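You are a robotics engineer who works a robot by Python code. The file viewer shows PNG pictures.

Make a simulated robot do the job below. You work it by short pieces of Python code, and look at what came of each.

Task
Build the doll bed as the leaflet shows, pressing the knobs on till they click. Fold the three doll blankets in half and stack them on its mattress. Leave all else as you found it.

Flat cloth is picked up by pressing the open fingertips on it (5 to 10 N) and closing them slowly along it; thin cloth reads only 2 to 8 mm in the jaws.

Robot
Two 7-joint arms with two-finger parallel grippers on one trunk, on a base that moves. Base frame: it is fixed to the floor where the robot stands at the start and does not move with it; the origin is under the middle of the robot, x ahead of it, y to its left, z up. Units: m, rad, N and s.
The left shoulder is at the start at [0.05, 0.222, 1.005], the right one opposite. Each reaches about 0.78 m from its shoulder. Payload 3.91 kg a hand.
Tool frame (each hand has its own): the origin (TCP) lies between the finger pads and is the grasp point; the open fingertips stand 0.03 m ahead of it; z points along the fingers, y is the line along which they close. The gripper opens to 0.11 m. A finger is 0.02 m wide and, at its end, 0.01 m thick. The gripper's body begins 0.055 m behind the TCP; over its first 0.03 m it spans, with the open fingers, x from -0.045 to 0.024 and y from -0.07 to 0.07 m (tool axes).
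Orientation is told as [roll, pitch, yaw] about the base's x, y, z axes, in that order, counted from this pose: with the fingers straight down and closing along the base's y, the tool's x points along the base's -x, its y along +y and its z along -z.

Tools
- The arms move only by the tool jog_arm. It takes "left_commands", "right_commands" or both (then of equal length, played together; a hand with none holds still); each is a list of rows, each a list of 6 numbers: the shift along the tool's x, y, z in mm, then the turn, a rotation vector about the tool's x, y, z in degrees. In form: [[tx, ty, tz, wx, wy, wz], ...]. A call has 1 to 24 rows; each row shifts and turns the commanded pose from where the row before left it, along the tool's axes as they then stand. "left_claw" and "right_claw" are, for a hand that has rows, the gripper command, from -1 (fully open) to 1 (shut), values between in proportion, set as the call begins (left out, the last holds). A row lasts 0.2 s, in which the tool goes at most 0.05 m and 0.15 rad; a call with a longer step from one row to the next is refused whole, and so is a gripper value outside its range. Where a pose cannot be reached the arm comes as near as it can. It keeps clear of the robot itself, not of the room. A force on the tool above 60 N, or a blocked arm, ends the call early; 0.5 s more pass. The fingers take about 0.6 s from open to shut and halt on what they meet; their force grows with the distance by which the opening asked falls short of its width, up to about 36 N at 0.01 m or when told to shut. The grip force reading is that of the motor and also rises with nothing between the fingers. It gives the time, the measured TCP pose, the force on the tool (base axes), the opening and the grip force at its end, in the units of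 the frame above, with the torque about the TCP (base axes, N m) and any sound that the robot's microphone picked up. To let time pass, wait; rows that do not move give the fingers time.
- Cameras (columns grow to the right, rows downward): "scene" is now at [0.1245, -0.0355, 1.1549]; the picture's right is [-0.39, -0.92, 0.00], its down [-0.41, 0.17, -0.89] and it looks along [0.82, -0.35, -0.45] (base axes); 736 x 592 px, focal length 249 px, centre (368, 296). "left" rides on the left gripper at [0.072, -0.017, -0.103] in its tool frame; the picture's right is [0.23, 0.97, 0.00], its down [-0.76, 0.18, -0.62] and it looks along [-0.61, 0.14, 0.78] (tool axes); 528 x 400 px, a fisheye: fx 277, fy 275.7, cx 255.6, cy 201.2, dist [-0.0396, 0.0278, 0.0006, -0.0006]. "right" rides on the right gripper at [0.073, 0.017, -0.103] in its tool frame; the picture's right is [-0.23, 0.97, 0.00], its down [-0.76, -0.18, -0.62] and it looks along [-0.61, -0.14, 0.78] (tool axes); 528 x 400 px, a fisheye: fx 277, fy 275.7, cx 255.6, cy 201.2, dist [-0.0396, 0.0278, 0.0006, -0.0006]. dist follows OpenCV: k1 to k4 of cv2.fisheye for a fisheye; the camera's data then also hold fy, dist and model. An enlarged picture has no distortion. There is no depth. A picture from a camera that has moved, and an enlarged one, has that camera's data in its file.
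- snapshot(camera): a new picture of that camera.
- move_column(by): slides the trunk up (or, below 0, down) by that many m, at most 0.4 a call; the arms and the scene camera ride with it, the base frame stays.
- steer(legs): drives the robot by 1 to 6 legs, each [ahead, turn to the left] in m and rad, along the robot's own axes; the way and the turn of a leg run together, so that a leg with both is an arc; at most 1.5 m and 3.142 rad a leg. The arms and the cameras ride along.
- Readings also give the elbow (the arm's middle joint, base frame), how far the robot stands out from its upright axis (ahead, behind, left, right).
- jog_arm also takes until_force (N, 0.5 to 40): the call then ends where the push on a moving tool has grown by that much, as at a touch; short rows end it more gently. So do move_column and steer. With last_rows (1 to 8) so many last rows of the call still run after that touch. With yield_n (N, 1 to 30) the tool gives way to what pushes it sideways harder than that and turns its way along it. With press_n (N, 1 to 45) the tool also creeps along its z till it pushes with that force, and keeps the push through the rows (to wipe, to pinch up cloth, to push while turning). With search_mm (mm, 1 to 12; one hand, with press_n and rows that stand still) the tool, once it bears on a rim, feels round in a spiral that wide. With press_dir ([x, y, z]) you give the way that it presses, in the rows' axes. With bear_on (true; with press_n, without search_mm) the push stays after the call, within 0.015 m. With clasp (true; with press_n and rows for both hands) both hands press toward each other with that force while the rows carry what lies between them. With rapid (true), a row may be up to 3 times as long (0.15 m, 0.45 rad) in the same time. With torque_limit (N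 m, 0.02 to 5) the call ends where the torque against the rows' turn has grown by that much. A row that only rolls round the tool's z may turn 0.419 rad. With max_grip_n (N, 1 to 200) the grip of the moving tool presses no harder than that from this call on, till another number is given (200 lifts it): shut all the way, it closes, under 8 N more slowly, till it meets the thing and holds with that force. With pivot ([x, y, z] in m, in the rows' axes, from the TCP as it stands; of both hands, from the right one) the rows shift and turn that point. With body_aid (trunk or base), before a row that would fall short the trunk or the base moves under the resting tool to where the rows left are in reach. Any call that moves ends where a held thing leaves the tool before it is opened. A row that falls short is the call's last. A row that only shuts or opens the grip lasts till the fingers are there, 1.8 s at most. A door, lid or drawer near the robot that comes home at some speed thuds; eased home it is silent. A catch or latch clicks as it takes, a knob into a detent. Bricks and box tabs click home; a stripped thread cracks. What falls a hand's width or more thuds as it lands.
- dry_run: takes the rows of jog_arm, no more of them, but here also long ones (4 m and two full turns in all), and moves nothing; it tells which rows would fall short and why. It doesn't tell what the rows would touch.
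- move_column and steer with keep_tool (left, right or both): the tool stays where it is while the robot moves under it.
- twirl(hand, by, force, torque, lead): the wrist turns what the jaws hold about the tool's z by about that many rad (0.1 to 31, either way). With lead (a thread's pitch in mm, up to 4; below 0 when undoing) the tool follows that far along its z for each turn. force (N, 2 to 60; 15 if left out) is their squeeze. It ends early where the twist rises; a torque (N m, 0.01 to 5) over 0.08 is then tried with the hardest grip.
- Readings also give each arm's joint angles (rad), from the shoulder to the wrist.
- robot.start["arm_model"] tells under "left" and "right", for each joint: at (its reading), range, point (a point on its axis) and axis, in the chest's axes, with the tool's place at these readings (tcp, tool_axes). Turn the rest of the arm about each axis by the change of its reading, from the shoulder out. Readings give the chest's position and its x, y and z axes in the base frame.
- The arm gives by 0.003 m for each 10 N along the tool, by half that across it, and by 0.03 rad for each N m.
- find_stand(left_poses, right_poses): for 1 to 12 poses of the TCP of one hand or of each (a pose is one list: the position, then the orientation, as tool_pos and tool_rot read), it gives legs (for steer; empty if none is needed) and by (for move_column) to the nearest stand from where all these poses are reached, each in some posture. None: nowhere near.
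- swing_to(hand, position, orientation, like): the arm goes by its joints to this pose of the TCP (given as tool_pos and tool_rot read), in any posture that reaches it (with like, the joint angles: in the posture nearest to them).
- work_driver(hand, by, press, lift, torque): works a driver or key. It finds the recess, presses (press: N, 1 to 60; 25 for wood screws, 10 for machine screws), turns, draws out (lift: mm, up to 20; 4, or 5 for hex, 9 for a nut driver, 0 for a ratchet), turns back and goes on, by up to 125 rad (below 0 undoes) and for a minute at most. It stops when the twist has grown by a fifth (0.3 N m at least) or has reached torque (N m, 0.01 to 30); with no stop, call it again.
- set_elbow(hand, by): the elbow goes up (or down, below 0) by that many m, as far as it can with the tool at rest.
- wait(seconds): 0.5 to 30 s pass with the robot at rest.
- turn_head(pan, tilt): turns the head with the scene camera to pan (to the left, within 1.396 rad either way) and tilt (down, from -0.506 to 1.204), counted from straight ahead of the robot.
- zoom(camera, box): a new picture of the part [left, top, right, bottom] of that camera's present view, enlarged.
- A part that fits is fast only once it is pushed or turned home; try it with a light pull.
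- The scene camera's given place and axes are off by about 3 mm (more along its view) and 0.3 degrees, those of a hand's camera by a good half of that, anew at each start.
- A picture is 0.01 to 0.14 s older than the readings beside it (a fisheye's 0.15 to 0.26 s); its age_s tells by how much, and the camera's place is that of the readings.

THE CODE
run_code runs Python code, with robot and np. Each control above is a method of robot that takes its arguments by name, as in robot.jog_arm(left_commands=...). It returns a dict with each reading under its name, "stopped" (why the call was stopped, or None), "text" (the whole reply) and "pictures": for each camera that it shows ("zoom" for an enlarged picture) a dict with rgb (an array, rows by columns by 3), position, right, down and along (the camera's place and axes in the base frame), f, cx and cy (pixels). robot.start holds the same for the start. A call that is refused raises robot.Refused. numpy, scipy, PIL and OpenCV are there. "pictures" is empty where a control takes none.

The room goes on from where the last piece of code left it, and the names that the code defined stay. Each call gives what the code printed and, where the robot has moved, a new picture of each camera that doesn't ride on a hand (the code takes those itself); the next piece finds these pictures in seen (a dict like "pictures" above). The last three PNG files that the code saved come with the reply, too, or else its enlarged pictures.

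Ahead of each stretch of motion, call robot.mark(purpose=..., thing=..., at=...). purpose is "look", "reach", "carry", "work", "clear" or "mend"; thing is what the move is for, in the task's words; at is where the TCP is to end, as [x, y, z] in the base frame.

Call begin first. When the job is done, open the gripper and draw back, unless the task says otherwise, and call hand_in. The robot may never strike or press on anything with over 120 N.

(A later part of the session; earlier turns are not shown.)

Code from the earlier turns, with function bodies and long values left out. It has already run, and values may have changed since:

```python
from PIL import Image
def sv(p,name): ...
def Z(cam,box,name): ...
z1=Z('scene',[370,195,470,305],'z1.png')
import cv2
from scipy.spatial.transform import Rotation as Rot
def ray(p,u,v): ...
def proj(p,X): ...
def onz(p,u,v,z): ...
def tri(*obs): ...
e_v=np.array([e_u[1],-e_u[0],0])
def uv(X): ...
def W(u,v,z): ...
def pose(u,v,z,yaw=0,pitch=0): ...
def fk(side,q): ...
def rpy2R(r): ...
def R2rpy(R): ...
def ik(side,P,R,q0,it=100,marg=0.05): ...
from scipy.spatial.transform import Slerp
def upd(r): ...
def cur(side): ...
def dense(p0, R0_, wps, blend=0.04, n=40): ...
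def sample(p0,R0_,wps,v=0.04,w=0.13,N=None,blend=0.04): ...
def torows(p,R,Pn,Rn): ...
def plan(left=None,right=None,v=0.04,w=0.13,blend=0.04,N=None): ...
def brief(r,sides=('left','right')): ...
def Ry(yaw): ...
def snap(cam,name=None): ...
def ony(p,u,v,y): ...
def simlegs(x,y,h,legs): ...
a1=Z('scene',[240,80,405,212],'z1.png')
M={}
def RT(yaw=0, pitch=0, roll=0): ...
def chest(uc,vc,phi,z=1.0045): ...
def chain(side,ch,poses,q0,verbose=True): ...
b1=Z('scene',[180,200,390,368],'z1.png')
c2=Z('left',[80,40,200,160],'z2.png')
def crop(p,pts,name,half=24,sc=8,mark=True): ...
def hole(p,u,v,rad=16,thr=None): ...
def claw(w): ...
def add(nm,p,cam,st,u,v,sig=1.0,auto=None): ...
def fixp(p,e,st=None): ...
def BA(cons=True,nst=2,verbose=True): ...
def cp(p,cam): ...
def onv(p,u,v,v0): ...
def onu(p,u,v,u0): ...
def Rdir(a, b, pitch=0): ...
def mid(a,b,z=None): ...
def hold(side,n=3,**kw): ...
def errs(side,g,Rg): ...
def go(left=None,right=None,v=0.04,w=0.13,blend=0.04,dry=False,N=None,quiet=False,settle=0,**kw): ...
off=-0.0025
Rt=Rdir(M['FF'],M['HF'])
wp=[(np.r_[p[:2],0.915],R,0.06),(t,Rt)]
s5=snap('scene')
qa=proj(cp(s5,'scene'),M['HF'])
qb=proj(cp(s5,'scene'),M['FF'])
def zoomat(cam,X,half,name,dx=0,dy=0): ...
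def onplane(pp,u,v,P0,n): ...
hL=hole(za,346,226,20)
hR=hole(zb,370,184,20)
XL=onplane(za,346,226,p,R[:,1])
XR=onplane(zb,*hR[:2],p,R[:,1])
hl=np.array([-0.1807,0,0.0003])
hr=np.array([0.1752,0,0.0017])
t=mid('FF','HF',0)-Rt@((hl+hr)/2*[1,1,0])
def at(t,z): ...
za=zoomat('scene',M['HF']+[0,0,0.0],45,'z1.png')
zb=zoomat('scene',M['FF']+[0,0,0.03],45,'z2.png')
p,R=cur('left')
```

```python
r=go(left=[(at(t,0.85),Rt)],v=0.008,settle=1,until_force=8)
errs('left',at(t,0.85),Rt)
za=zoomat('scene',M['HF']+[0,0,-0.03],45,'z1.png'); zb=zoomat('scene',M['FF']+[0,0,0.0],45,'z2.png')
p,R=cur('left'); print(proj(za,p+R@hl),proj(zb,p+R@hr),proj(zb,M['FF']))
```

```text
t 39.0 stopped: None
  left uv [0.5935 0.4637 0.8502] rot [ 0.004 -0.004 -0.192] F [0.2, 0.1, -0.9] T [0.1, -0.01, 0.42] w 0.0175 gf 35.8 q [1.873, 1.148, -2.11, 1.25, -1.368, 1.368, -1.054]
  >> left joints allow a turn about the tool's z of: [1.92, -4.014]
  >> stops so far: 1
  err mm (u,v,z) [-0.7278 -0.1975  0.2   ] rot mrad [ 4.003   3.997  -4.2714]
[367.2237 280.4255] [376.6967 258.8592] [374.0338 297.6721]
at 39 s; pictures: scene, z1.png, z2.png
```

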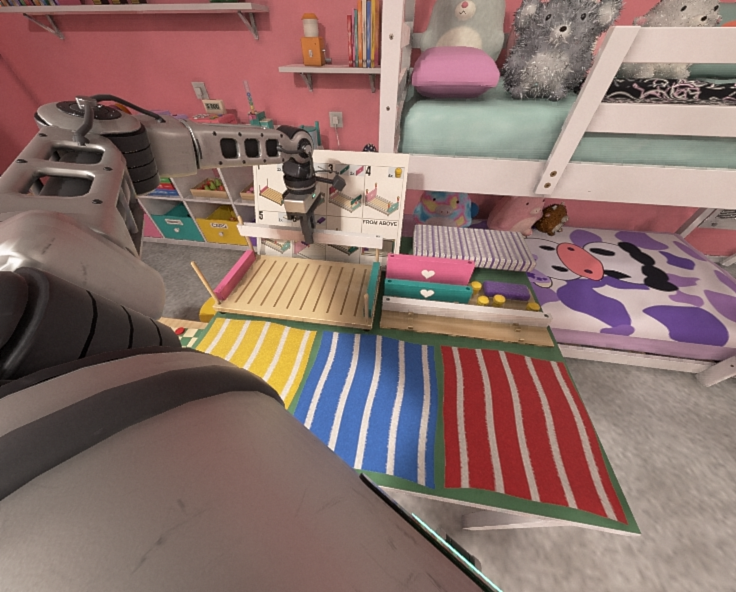

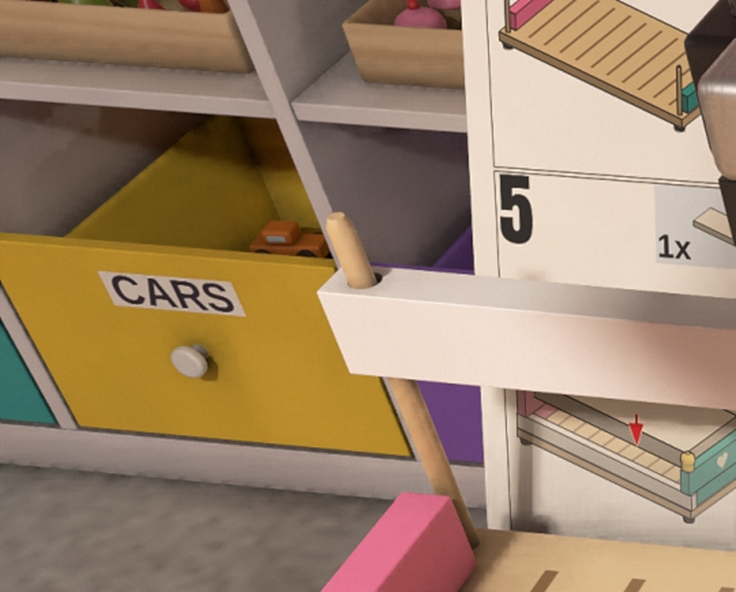

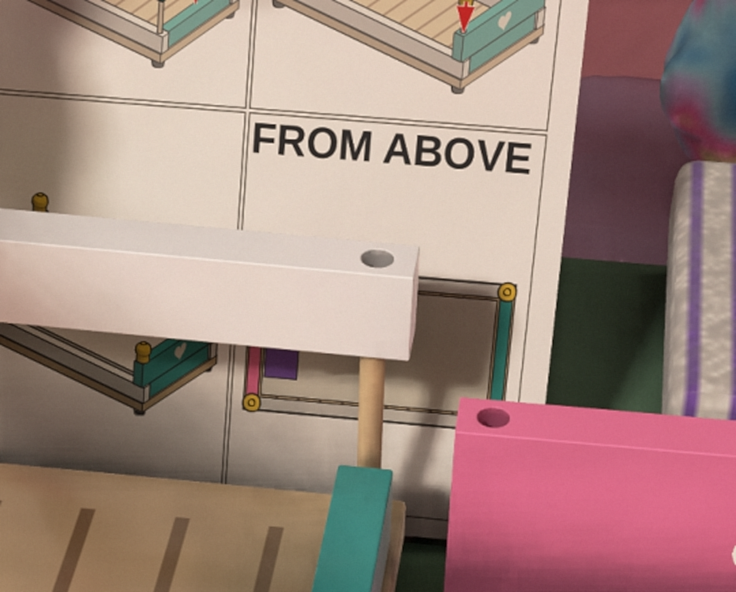

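```python
Z1=cp(z1,'scene')
la=tri((Z1,369,452),(zb,507,292),(cp(c2,'left'),87,363)); lb=tri((Z1,290,460),(zb,251,403)); lc=tri((Z1,326,77),(cp(a1,'scene'),27,28))
for x in (la,lb,lc): print(uv(x[0]),x[1])
B1=cp(b1,'scene'); print('slats',uv(onv(B1,654,425,0.2761)),uv(onv(B1,136.5,363,0.2751)))
A,Bq=uv(lb[0]),uv(lc[0]); vl=A[1]+(Bq[1]-A[1])*(0.833-A[2])/(Bq[2]-A[2]); print('leaflet v at body height',vl)
if vl>0.54:
    r=go(left=[(at(t,0.774),Rt)],v=0.008,settle=1,until_force=7)
    errs('left',at(t,0.778),Rt)
    za=zoomat('scene',W(0.6,0.45,0.78),110,'z1.png')
```

```text
[0.3802 0.525  0.8003] [0.0009, 0.0006, 0.0003]
[0.4646 0.502  0.7612] [0.0001, 0.0001]
[0.7838 0.6312 0.9849] [0.0004, 0.0004]
slats [0.4181 0.2761 0.7477] [0.7746 0.2751 0.7489]
leaflet v at body height 0.5435053364676032
t 43.0 stopped: stopped in row 13 (left hand): the force on the tool changed by as much as was asked; the commanded pose now lies on the row's line, as far along as the tool got
  left uv [0.5942 0.4636 0.7783] rot [ 0.     0.005 -0.192] F [0.4, -0.9, 1.2] T [0.13, 0.06, 0.21] w 0.0175 gf 36.3 q [1.688, 1.115, -2.108, 1.197, -1.347, 1.189, -1.077]
  >> left joints allow a turn about the tool's z of: [1.92, -4.014]
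  >> stops so far: 1
  >> stopped in row 13 (left hand): the force on the tool changed by as much as was asked; the commanded pose now lies on the row's line, as far along as the tool got
  err mm (u,v,z) [-0.0405 -0.3301  0.3   ] rot mrad [-0.0037 -5.     -4.2794]
at 43 s; pictures: scene, z1.png
```

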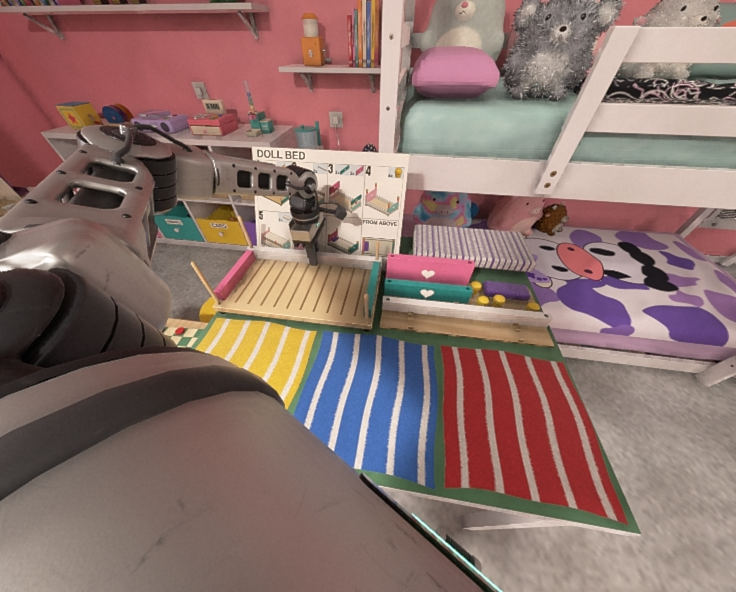

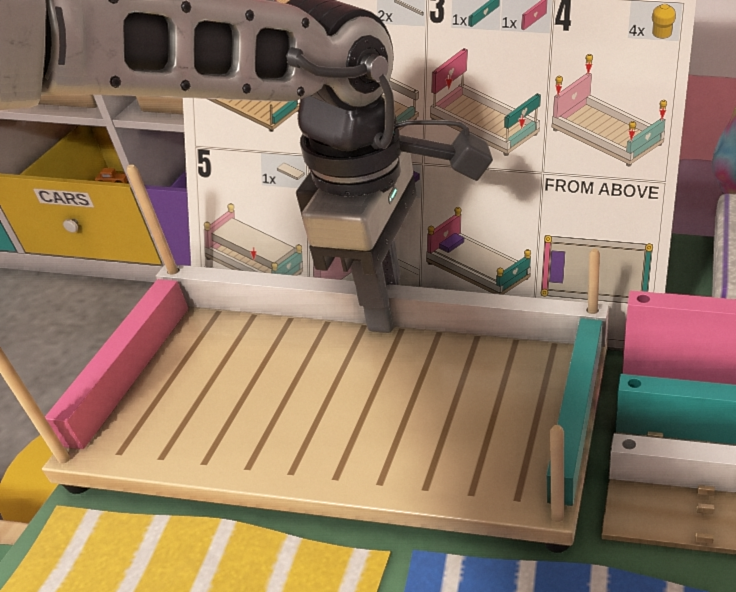

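```python
robot.mark(purpose='clear',thing='first side rail',at=list(at(t,0.88)))
hold('left',2,left_claw=claw(0.028))
p,R=cur('left')
g=mid('rail2R','rail2L',0.7595); Rg=Rdir(M['rail2R'],M['rail2L'])
robot.mark(purpose='reach',thing='second side rail',at=list(g))
r=go(left=[(p+[0,0,0.045],R,0.02),(W(0.52,0.40,0.90),R,0.05),(at(g,0.90),Rg,0.07),(g+[0,0,0.034],Rg)],settle=1)
errs('left',g,Rg)
l8=snap('left','l.png'); L8=cp(l8,'left')
za=zoomat('scene',W(0.6,0.45,0.78),110,'z1.png')
e6=cp(Z('left',[170,70,330,230],'z2.png'),'left')
```

```text
t 43.7 stopped: None
  left uv [0.594  0.4635 0.7778] rot [ 0.     0.005 -0.192] F [0.1, -1.4, 1.9] T [0.27, 0.07, 0.15] w 0.0286 gf 0.2 q [1.686, 1.114, -2.108, 1.196, -1.347, 1.187, -1.079]
  >> left joints allow a turn about the tool's z of: [1.92, -4.014]
  >> stops so far: 1
t 47.3 stopped: None
  left uv [0.1994 0.3434 0.7937] rot [ 0.002  0.002 -0.183] F [-0.3, 0.1, 0.6] T [-0.02, -0.01, 0.11] w 0.0286 gf 0.1 q [1.635, 0.251, -1.993, 1.148, -1.333, 1.23, -0.251]
  >> left joints allow a turn about the tool's z of: [2.618, -3.316]
  >> stops so far: 1
  err mm (u,v,z) [ 0.5714 -0.2575 34.2   ] rot mrad [ 1.9848 -2.0151  0.0986]
at 47 s; pictures: scene, l.png, z1.png, z2.png
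```

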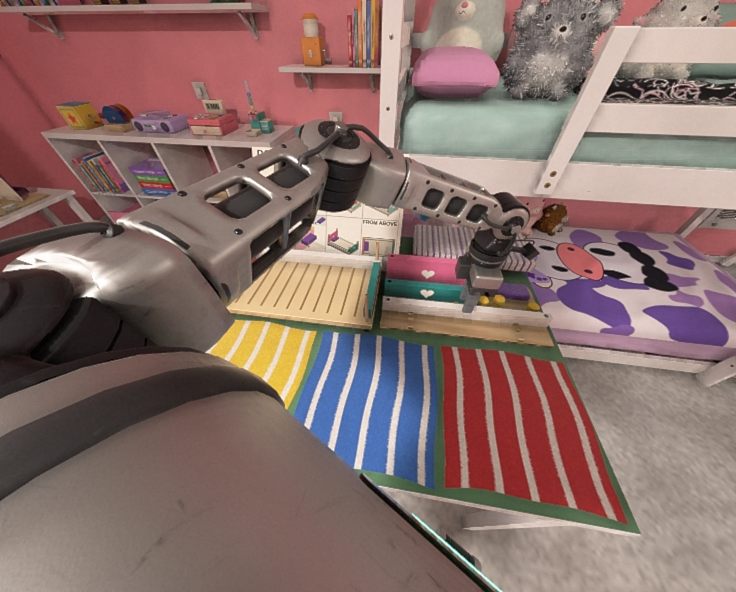

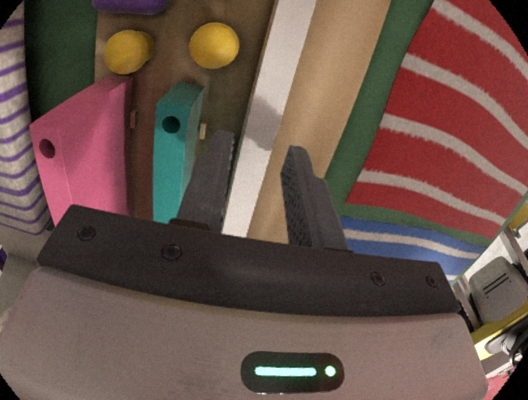

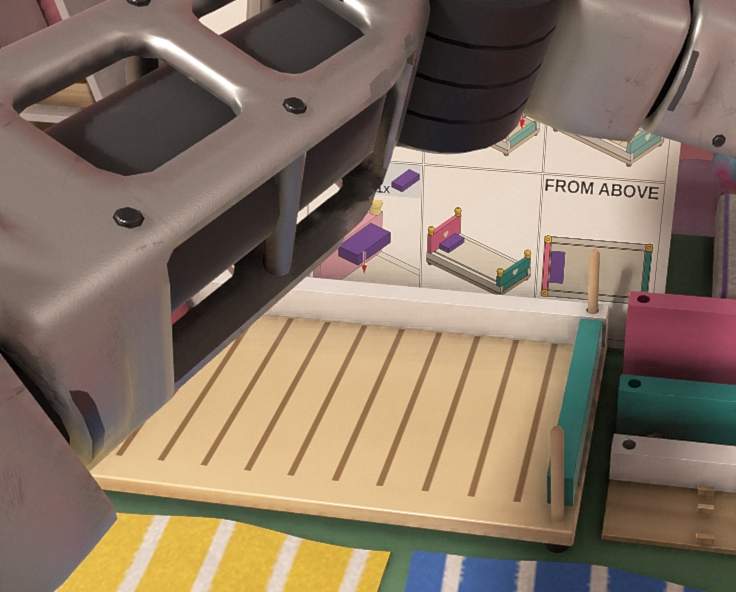

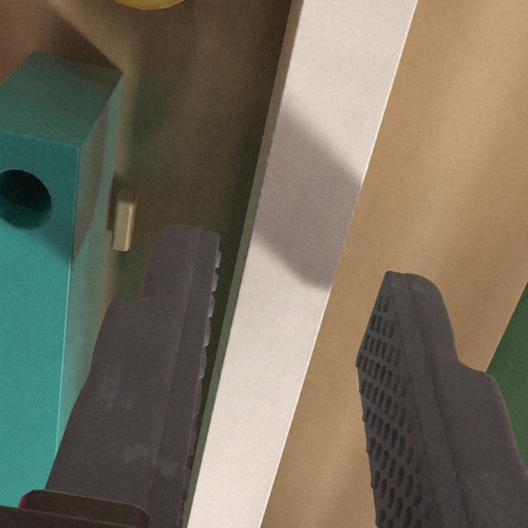

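```python
p,R=cur('left')
for (u,v) in[(303,2),(418,2),(201,520),(264,520)]:
    X=onz(e6,u,v,M['rail2L'][2]); print((R.T@(X-p))*1000)
kz1=Z('left',[90,0,260,170],'z1.png'); kz2=Z('left',[15,100,105,190],'z2.png')
print(proj(cp(kz1,'left'),M['tealR']),proj(cp(kz2,'left'),M['pinkR']))
kz3=Z('scene',[465,265,555,337],'z3.png')
```

```text
[46.3446 -9.0288 38.4203]
[50.3719  8.3541 38.4631]
[-67.606   -6.1525  38.1981]
[-64.1827   8.6562  38.2346]
[318.5199 434.1286] [227.2724 315.1757]
at 47 s; pictures: z1.png, z2.png, z3.png
```

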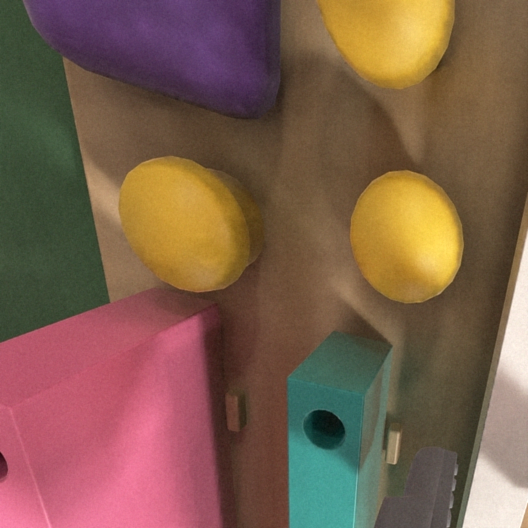

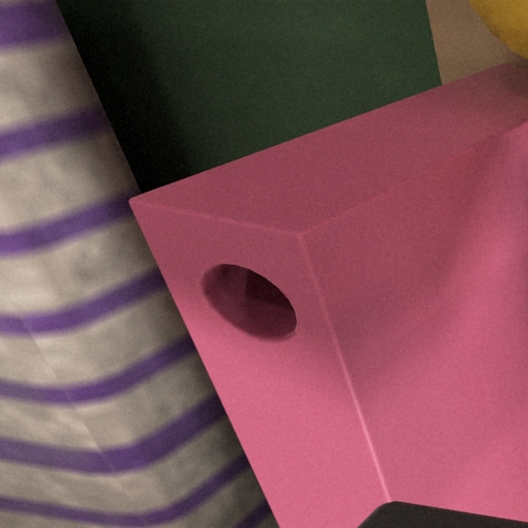

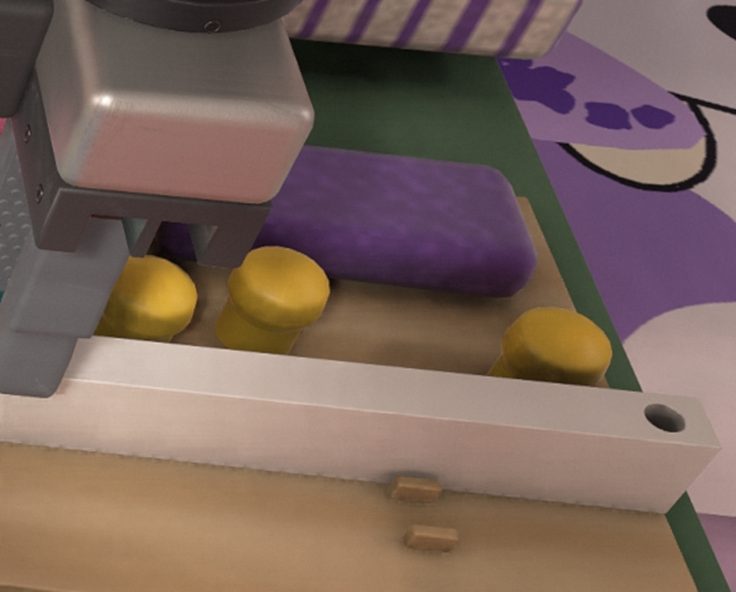

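```python
r=go(left=[(g,Rg)],v=0.025)
r=hold('left',3,left_claw=1.0); errs('left',g,Rg)
p,R=cur('left')
e1b=zoomat('scene',M['rail2L'],45,'z1.png'); e2b=zoomat('scene',M['rail2R'],45,'z2.png')
h1=hole(e1b,*proj(e1b,M['rail2L']),20); h2=hole(e2b,*proj(e2b,M['rail2R']),20)
hl=R.T@(onz(e1b,*h1[:2],M['rail2L'][2])-p); hr=R.T@(onz(e2b,*h2[:2],M['rail2L'][2])-p); print(h1,h2,hl*1000,hr*1000)
kz4=Z('left',[0,0,180,180],'z3.png')
assert 0.015<r['left_grip_width']<0.02
Rt=Rdir(M['FN'],M['HN']); t=mid('FN','HN',0)-Rt@((hl+hr)/2*[1,0,0])
zh=M['HN'][2]+0.008+0.030+hl[2]
robot.mark(purpose='carry',thing='second side rail',at=list(at(t,0.782)))
r=go(left=[(at(p,zh+0.003),R,0.06),(at(t,zh),Rt)],settle=2)
errs('left',at(t,zh),Rt)
za=zoomat('scene',M['HN']+[0,0,0.015],45,'z1.png'); zb=zoomat('scene',M['FN']+[0,0,0.04],45,'z2.png')
p,R=cur('left'); print(proj(za,p+R@hl),proj(zb,p+R@hr),proj(za,M['HN']),proj(zb,M['FN']))
```

```text
t 48.3 stopped: None
  left uv [0.1988 0.3438 0.759 ] rot [ 0.003  0.002 -0.183] F [-0.3, -0.8, 0.9] T [0.15, 0.03, 0.03] w 0.0286 gf 0.2 q [1.566, 0.227, -2.007, 1.094, -1.361, 1.182, -0.265]
  >> left joints allow a turn about the tool's z of: [2.618, -3.316]
  >> stops so far: 1
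t 49.2 stopped: None
  left uv [0.1987 0.3437 0.7599] rot [-0.004  0.    -0.183] F [0.6, -0.9, 2.0] T [0.14, 0.11, 0.14] w 0.0175 gf 36.3 q [1.569, 0.227, -2.011, 1.101, -1.365, 1.18, -0.26]
  >> left joints allow a turn about the tool's z of: [2.618, -3.316]
  >> stops so far: 1
  err mm (u,v,z) [-0.1952 -0.0077  0.4   ] rot mrad [-3.9999  0.0302  0.1006]
(376.2, 299.4, 707) (369.1, 303.2, 844) [-178.1007    0.0754    4.5452] [177.7832  -0.018    4.5456]
t 52.7 stopped: None
  left uv [0.5964 0.2765 0.9161] rot [-0.002  0.    -0.185] F [-1.2, -1.0, -0.9] T [0.13, -0.14, 0.08] w 0.0175 gf 36.0 q [2.152, 1.7, -1.953, 2.149, -1.525, 1.772, -0.627]
  >> left joints allow a turn about the tool's z of: [2.269, -3.491]
  >> stops so far: 1
  err mm (u,v,z) [ 0.1965  0.8791 -0.1623] rot mrad [-2.      0.0086  2.6128]
[323.7658 223.7693] [367.8608 164.7786] [404.7133 352.4231] [370.7341 421.2298]
at 53 s; pictures: scene, z3.png, z1.png, z2.png
```

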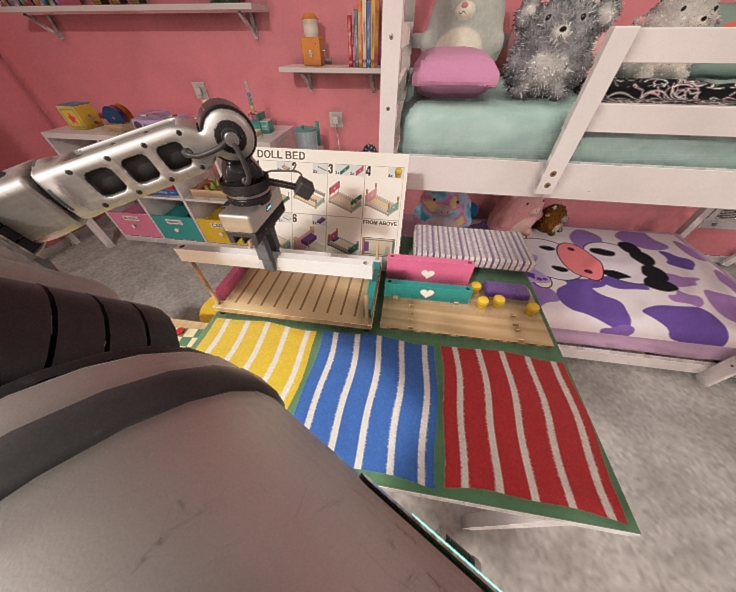

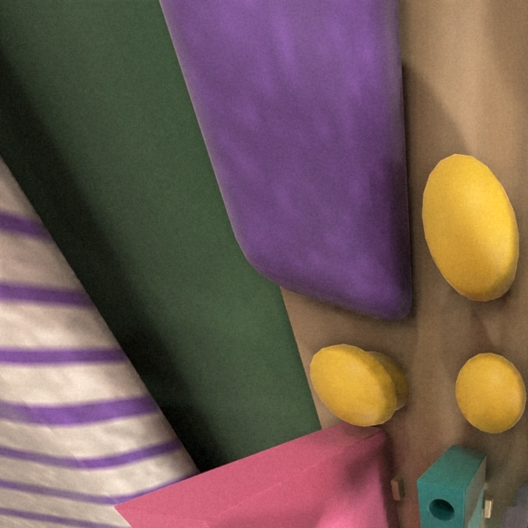

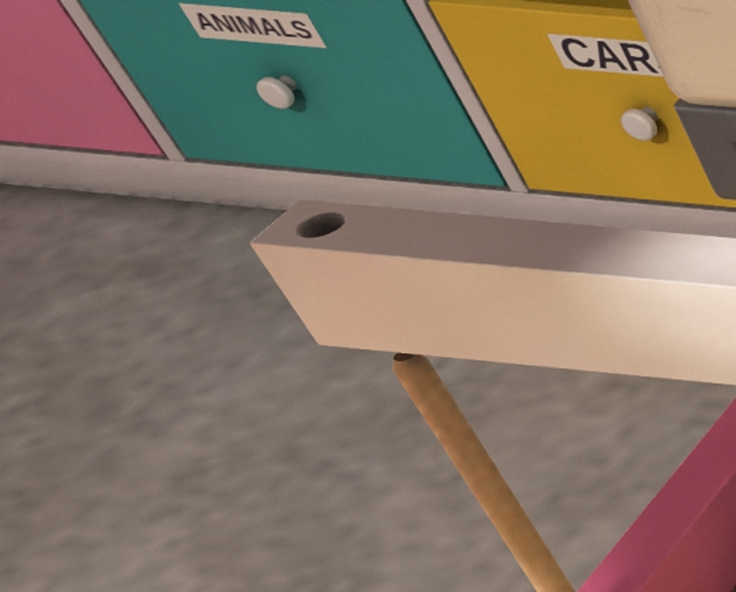

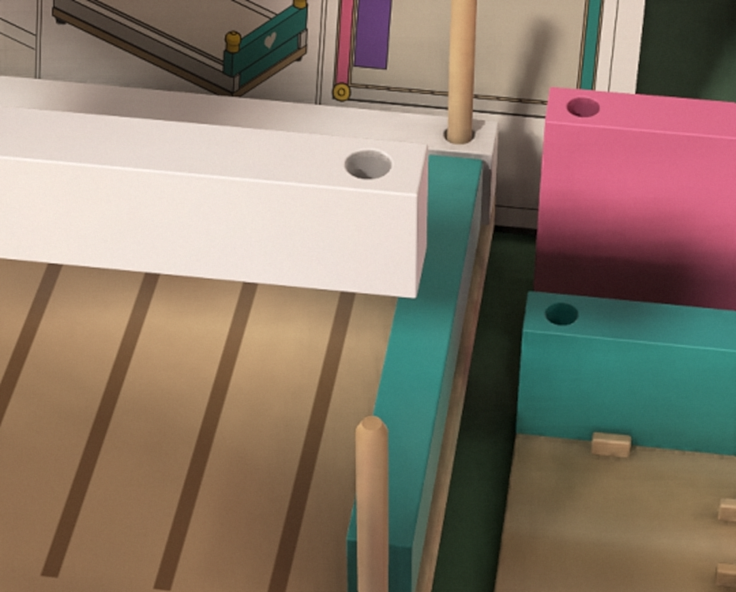

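```python
t=t-0.0006*e_v
def check(pts,half=45):
    p,R=cur('left'); out=[]
    for i,h in enumerate(pts):
        X=p+R@h; z=zoomat('scene',X-[0,0,0.012],half,'z%d.png'%(i+1)); q=proj(z,X); o=hole(z,*q,20); print('  pred',q,'seen',o); out.append(np.hypot(o[0]-q[0],o[1]-q[1]))
    return out
r=go(left=[(at(t,zh-0.003),Rt,0.002),(at(t,zh-0.02),Rt)],v=0.008,settle=1,until_force=8,quiet=True)
errs('left',at(t,zh-0.02),Rt); d=check([hl,hr])
if not r['stopped'] and max(d)<8:
    z2_=M['FN'][2]-0.013+0.030+hl[2]
    r=go(left=[(at(t,z2_),Rt)],v=0.008,settle=1,until_force=8); errs('left',at(t,z2_),Rt); d=check([hl,hr])
```

```text
err mm (u,v,z) [-0.1101  0.4179  0.0377] rot mrad [ 7.0004 -1.9986 -6.3942]
  pred [346.6917 259.6667] seen (343.0, 260.3, 853)
  pred [368.0199 257.657 ] seen (367.7, 258.8, 1018)
t 56.5 stopped: None
  left uv [0.5963 0.2752 0.8551] rot [ 0.     0.    -0.183] F [0.2, -0.3, -0.6] T [0.1, 0.23, 0.11] w 0.0175 gf 36.0 q [2.096, 1.724, -2.119, 2.161, -1.651, 1.592, -0.635]
  >> left joints allow a turn about the tool's z of: [2.269, -3.491]
  >> stops so far: 1
  err mm (u,v,z) [0.0484 0.1837 0.2417] rot mrad [0.     0.     4.6128]
  pred [350.3732 263.4121] seen (348.9, 256.9, 1212)
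  pred [369.9807 262.7117] seen (369.0, 264.3, 990)
at 56 s; pictures: scene, z1.png, z2.png
```

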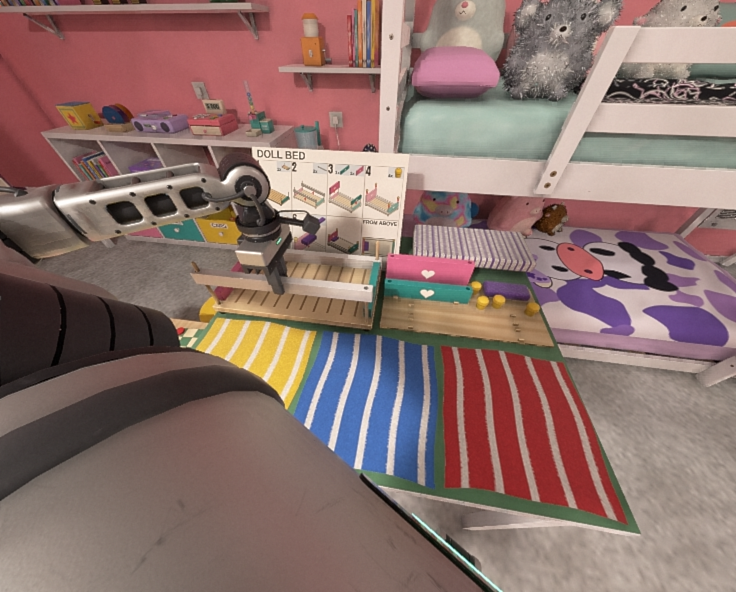

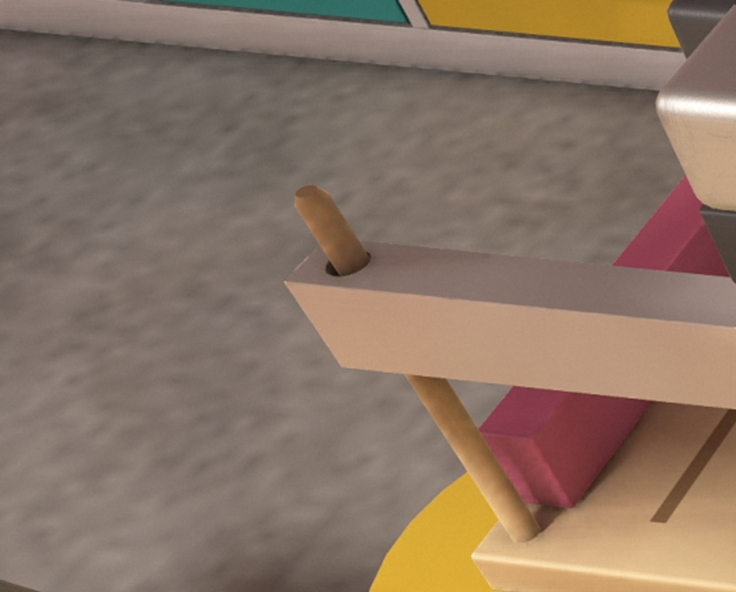

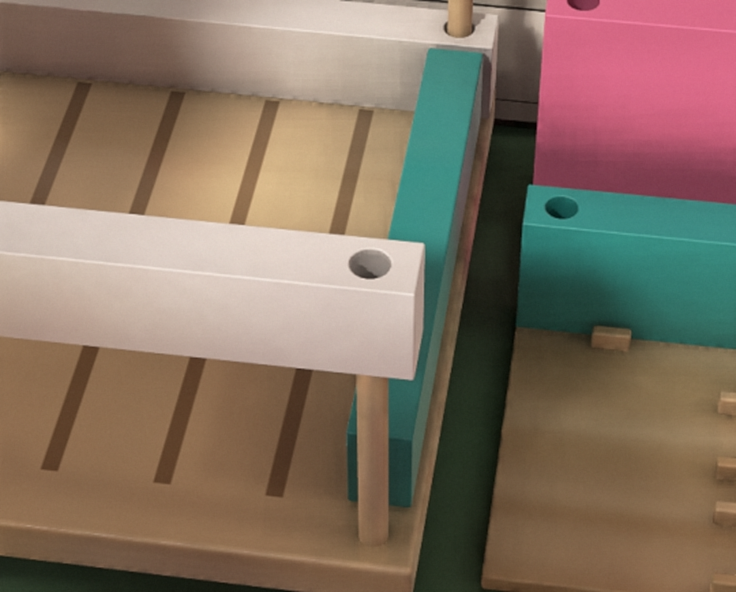

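```python
r=go(left=[(at(t,0.779),Rt)],v=0.008,until_force=7)
errs('left',at(t,0.7825),Rt)
assert abs(cur('left')[0][2]-0.7825)<0.003
robot.mark(purpose='clear',thing='second side rail',at=list(at(t,0.88)))
hold('left',2,left_claw=claw(0.032))
p,R=cur('left')
g=mid('pinkR','pinkL',0.803); Rg=Rdir(M['pinkR'],M['pinkL'])
robot.mark(purpose='reach',thing='pink headboard',at=list(g))
r=go(left=[(at(p,0.895),R,0.06),(at(g,0.895),Rg,0.035),(g,Rg)],settle=2)
errs('left',g,Rg)
za=zoomat('scene',W(0.5,0.37,0.78),130,'z1.png')
e6=cp(Z('left',[170,0,370,200],'z2.png'),'left')
```

```text
t 60.5 stopped: stopped in row 11 (left hand): the force on the tool changed by as much as was asked; the commanded pose now lies on the row's line, as far along as the tool got
  left uv [0.5964 0.2754 0.7819] rot [ 0.     0.    -0.192] F [-0.3, -0.6, 1.3] T [0.13, -0.01, 0.1] w 0.0175 gf 36.0 q [1.934, 1.669, -2.25, 2.107, -1.768, 1.318, -0.625]
  >> left joints allow a turn about the tool's z of: [2.269, -3.491]
  >> stops so far: 1
  >> stopped in row 11 (left hand): the force on the tool changed by as much as was asked; the commanded pose now lies on the row's line, as far along as the tool got
  err mm (u,v,z) [ 0.1845  0.3611 -0.6   ] rot mrad [ 0.      0.     -4.3872]
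t 61.2 stopped: None
  left uv [0.5964 0.2754 0.7819] rot [ 0.     0.    -0.192] F [-0.6, -0.6, 0.8] T [0.13, -0.02, 0.09] w 0.0314 gf 0.1 q [1.934, 1.669, -2.25, 2.107, -1.768, 1.318, -0.625]
  >> left joints allow a turn about the tool's z of: [2.269, -3.491]
  >> stops so far: 1
t 64.7 stopped: None
  left uv [0.2848 0.4414 0.8021] rot [-0.004 -0.007 -0.182] F [-1.2, -1.0, 1.0] T [0.17, -0.13, 0.21] w 0.0314 gf 0.2 q [1.576, 0.403, -1.892, 0.922, -1.377, 1.325, -0.597]
  >> left joints allow a turn about the tool's z of: [2.269, -3.665]
  >> stops so far: 1
  err mm (u,v,z) [ 0.1974  0.2599 -0.9   ] rot mrad [-3.9444  7.0315  1.3572]
at 65 s; pictures: scene, z1.png, z2.png
```

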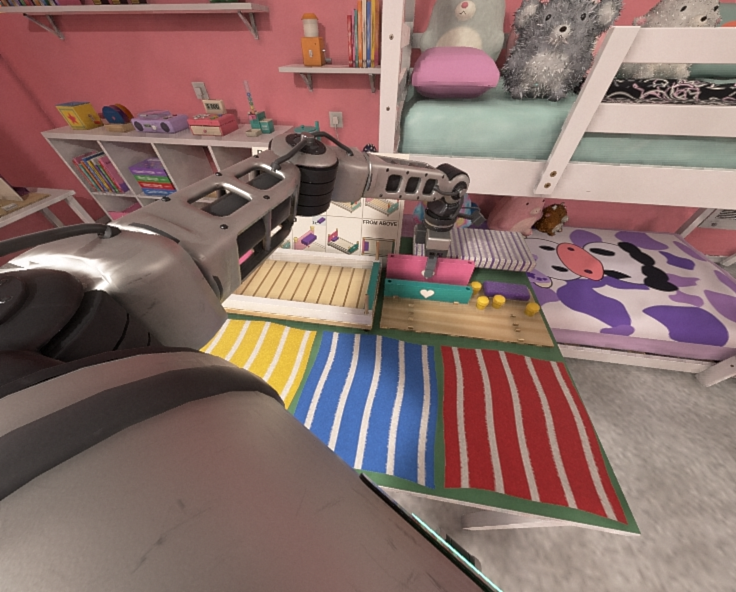

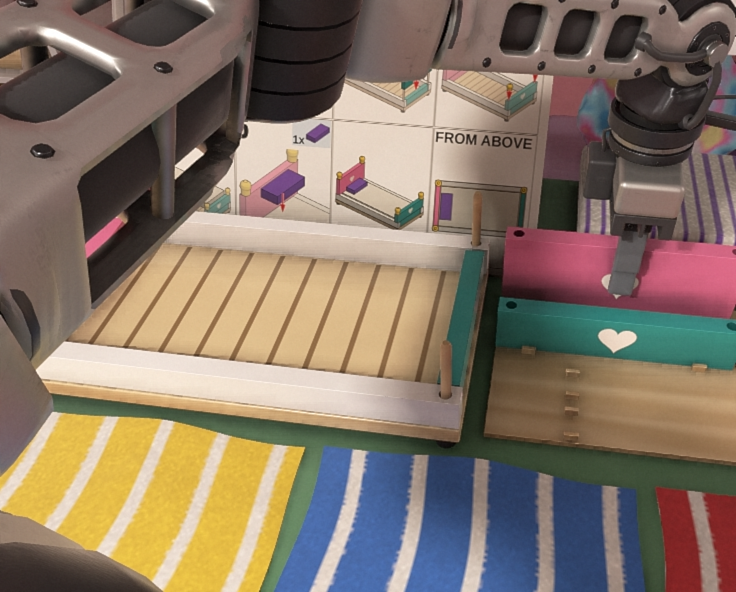

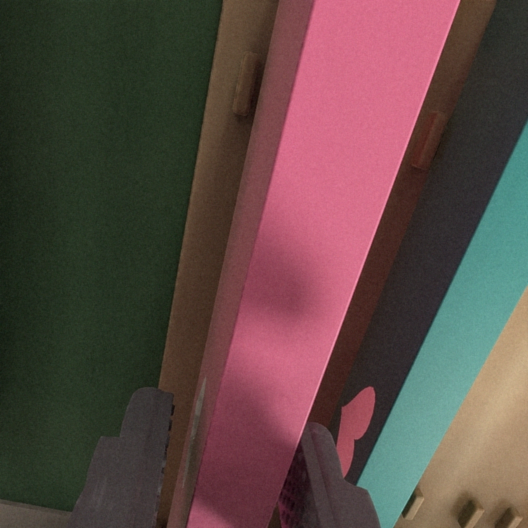

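```python
r=hold('left',3,left_claw=1.0); errs('left',g,Rg)
assert 0.015<r['left_grip_width']<0.02
def inhand(a,b):
    p,R=cur('left'); out=[]
    for i,k in enumerate((a,b)):
        e=zoomat('scene',M[k],45,'z%d.png'%(i+1)); h=hole(e,*proj(e,M[k]),18,0.75); out.append(R.T@(onz(e,*h[:2],M[k][2])-p)); print(k,proj(e,M[k]),h,out[-1]*1000)
    return out
hl,hr=inhand('pinkL','pinkR')
p,R=cur('left')
ZTRAY=0.7255; Hp=M['pinkL'][2]-ZTRAY
# board frame relative to tool as gripped (board upright now)
dn=R.T@np.array([0,0,-1.]); dn[1]=0; dn/=np.linalg.norm(dn)
hl[1]=0; hr[1]=0
def place_pose(hl,hr,dn,H,A,B,zb):
    # tool pose that puts bottom hole centres (hl,hr + H*dn) over A,B at height zb
    ex=(hr-hl); ex-=dn*(ex@dn); ex/=np.linalg.norm(ex); Bt=np.stack([ex,np.cross(dn,ex),dn],1)
    wx=B-A; wx[2]=0; wx/=np.linalg.norm(wx); wz=np.array([0,0,-1.]); Bw=np.stack([wx,np.cross(wz,wx),wz],1)
    Rt=Bw@Bt.T; c=(hl+hr)/2+H*dn
    return np.r_[((A+B)/2)[:2],zb]-Rt@c,Rt
t,Rt=place_pose(hl,hr,dn,Hp,M['HN']-0.0004*e_v,M['HF']-0.0004*e_v,M['HN'][2]+0.008)
print(uv(t),R2rpy(Rt))
Rm=Slerp([0,1],Rot.from_matrix([R,Rt]))(0.75).as_matrix()
wp=[(at(p,t[2]),R,0.05),(W(0.62,0.372,t[2]+0.012),Rm,0.08),(t,Rt)]
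go(left=wp,dry=True)
```

```text
t 65.7 stopped: None
  left uv [0.2848 0.4413 0.8023] rot [-0.002 -0.005 -0.181] F [-1.3, -0.5, 1.4] T [0.18, -0.17, 0.17] w 0.0178 gf 36.1 q [1.576, 0.403, -1.892, 0.922, -1.375, 1.325, -0.597]
  >> left joints allow a turn about the tool's z of: [2.269, -3.665]
  >> stops so far: 1
  err mm (u,v,z) [ 0.1784  0.1618 -0.7   ] rot mrad [-1.9578  5.0167  2.3662]
pinkL [369.4396 303.5484] (370.2, 303.3, 537) [-93.7794  -0.2323  -7.6087]
pinkR [374.3723 301.5106] (374.1, 301.0, 515) [94.227   0.1325 -8.5219]
[0.7748 0.3686 0.9585] [ 0.    -0.005  1.383]
19 rows; every row is in reach
at 66 s; pictures: scene, z1.png, z2.png
```

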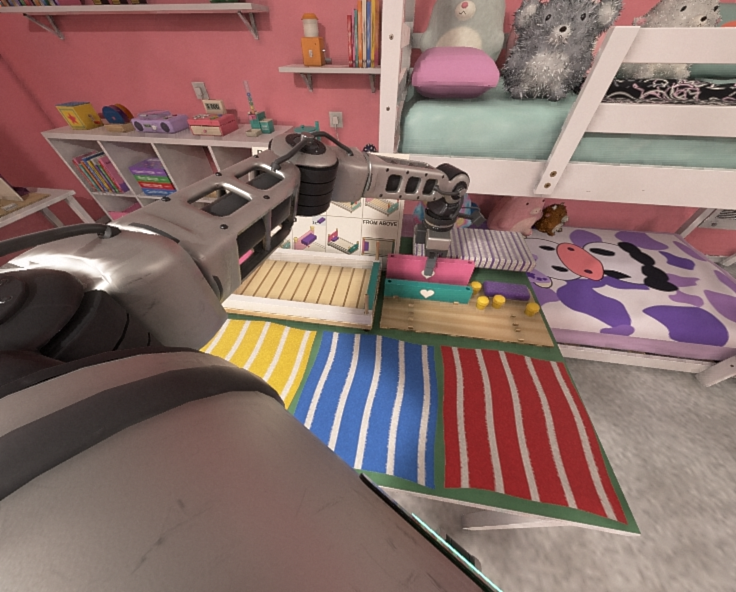

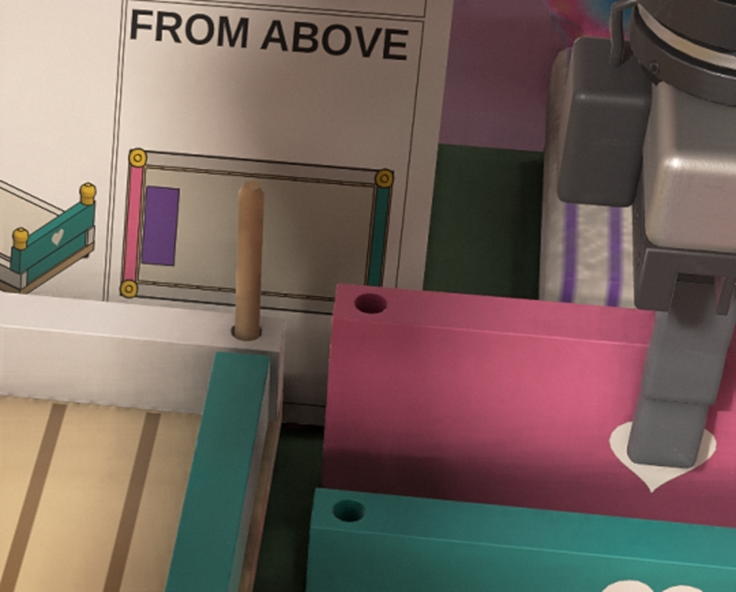

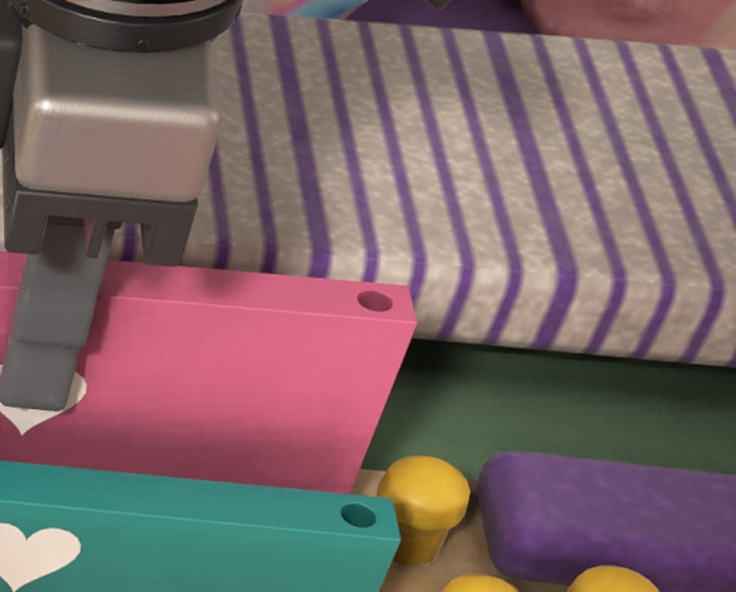

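```python
robot.mark(purpose='carry',thing='pink headboard',at=list(at(t,0.855)))
r=go(left=wp,settle=2); errs('left',t,Rt)
def overlay(z,pts,name,col=(0,255,0)):
    im=z['rgb'].copy()
    for X in pts:
        q=proj(z,X); 
        if np.all(np.abs(q)<5000): cv2.circle(im,(int(round(q[0]*16)),int(round(q[1]*16))),32,col,-1,cv2.LINE_AA,4)
    Image.fromarray(im).save(name)
def boardpts(H):
    p,R=cur('left'); ex=(hr-hl)/np.linalg.norm(hr-hl); pts=[]
    for h,s in((hl,-1),(hr,1)):
        pts.append(p+R@h)
        for sy in(-1,1):
            for k in(0,1): pts.append(p+R@(h+s*0.011*ex+[0,sy*0.009,0]+k*H*dn))
    return pts
za=zoomat('scene',M['HN']+[0,0,0.035],55,'t.png'); zb=zoomat('scene',M['HF']+[0,0,0.035],50,'t.png')
overlay(za,boardpts(Hp)+[M['HN']],'z1.png'); overlay(zb,boardpts(Hp)+[M['HF']],'z2.png')
l9=snap('left','l.png')
```

```text
t 70.0 stopped: None
  left uv [0.7755 0.3688 0.9577] rot [ 0.    -0.005  1.384] F [-0.5, -0.2, -2.4] T [-0.01, 0.02, 0.12] w 0.0178 gf 35.4 q [2.3, 1.677, -1.925, 1.414, -1.705, 1.93, 0.201]
  >> left joints allow a turn about the tool's z of: [3.142, -2.793]
  >> stops so far: 1
  err mm (u,v,z) [ 0.6576  0.258  -0.831 ] rot mrad [-0.      0.      1.0498]
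at 70 s; pictures: scene, z1.png, z2.png, l.png
```

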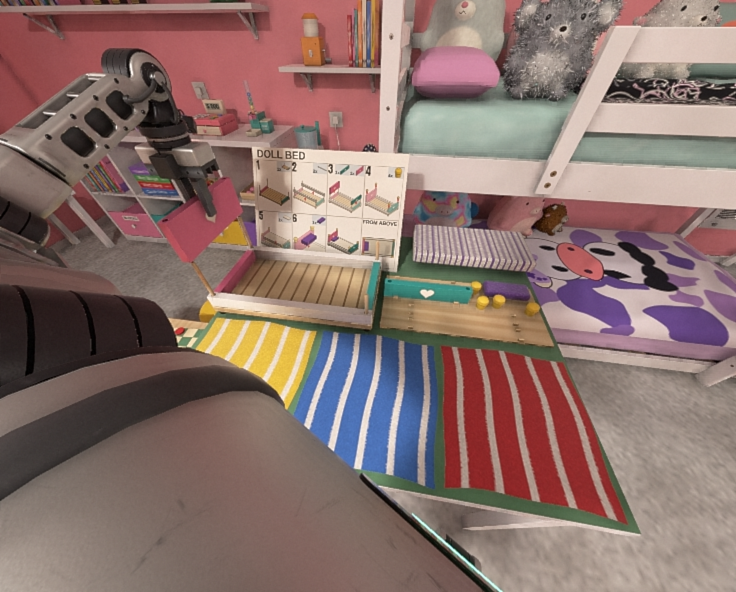

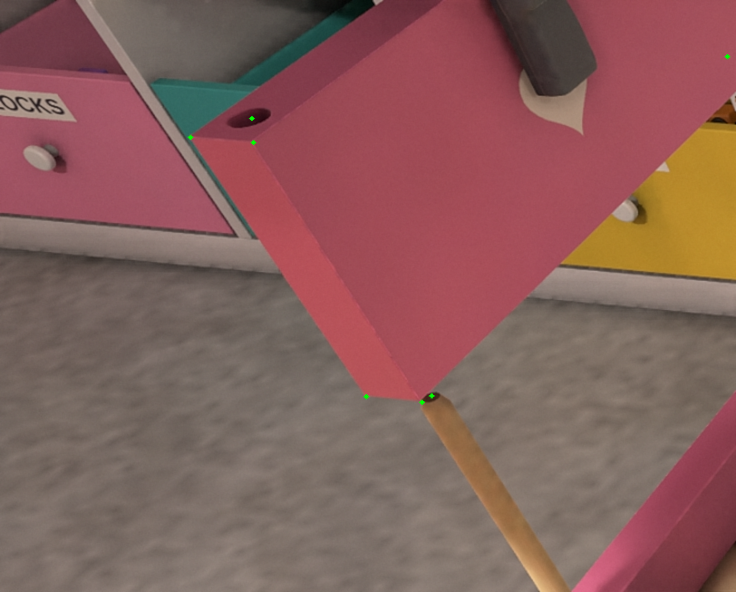

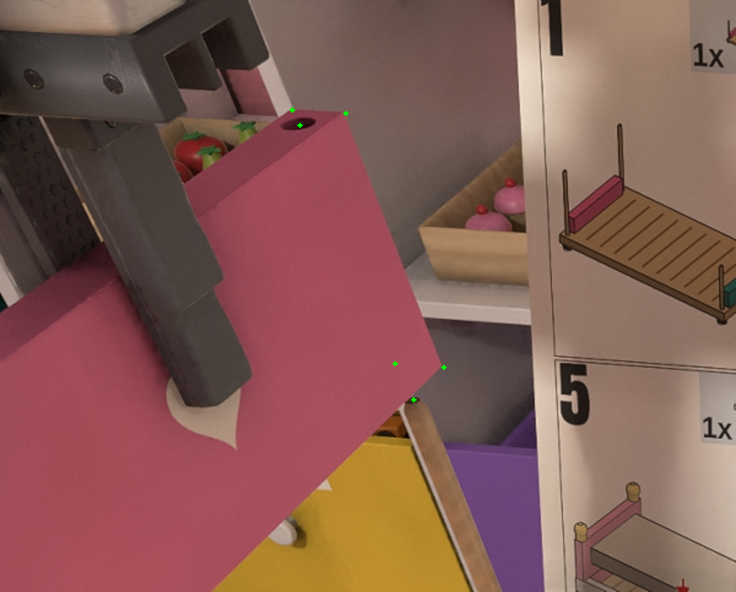

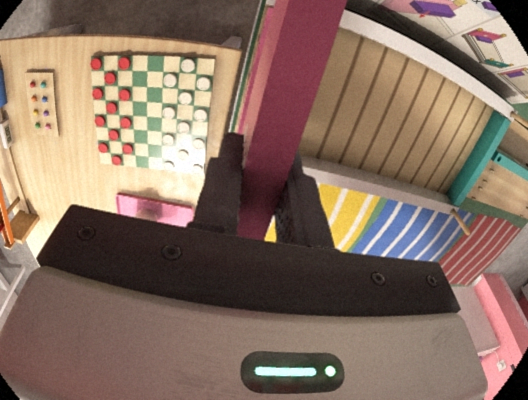

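```python
zt0=t[2]
r=go(left=[(at(t,zt0-0.003),Rt,0.002),(at(t,zt0-0.022),Rt)],v=0.008,settle=1,until_force=7,quiet=True)
errs('left',at(t,zt0-0.022),Rt); d=check([hl,hr])
if not r['stopped'] and max(d)<7:
    zs_=zt0-(M['HN'][2]+0.008-0.778)
    r=go(left=[(at(t,zs_-0.004),Rt)],v=0.008,until_force=8); errs('left',at(t,zs_),Rt)
za=zoomat('scene',W(0.775,0.37,0.82),70,'z1.png')
```

```text
err mm (u,v,z) [-0.0676  0.1942  0.069 ] rot mrad [ 2.     -0.0046 -0.9502]
  pred [340.0108 254.0689] seen (338.5, 255.4, 847)
  pred [358.8095 256.3808] seen (356.6, 255.0, 517)
t 75.3 stopped: None
  left uv [0.7745 0.3688 0.8543] rot [-0.002 -0.005  1.382] F [0.2, 0.6, 5.3] T [0.22, -0.07, 0.16] w 0.0178 gf 35.9 q [2.115, 1.735, -2.08, 1.454, -1.658, 1.597, 0.215]
  >> left joints allow a turn about the tool's z of: [3.142, -2.793]
  >> stops so far: 1
  err mm (u,v,z) [-0.3622  0.2511 -0.5139] rot mrad [ 0.0046  2.     -0.9602]
at 75 s; pictures: scene, z2.png, z1.png
```

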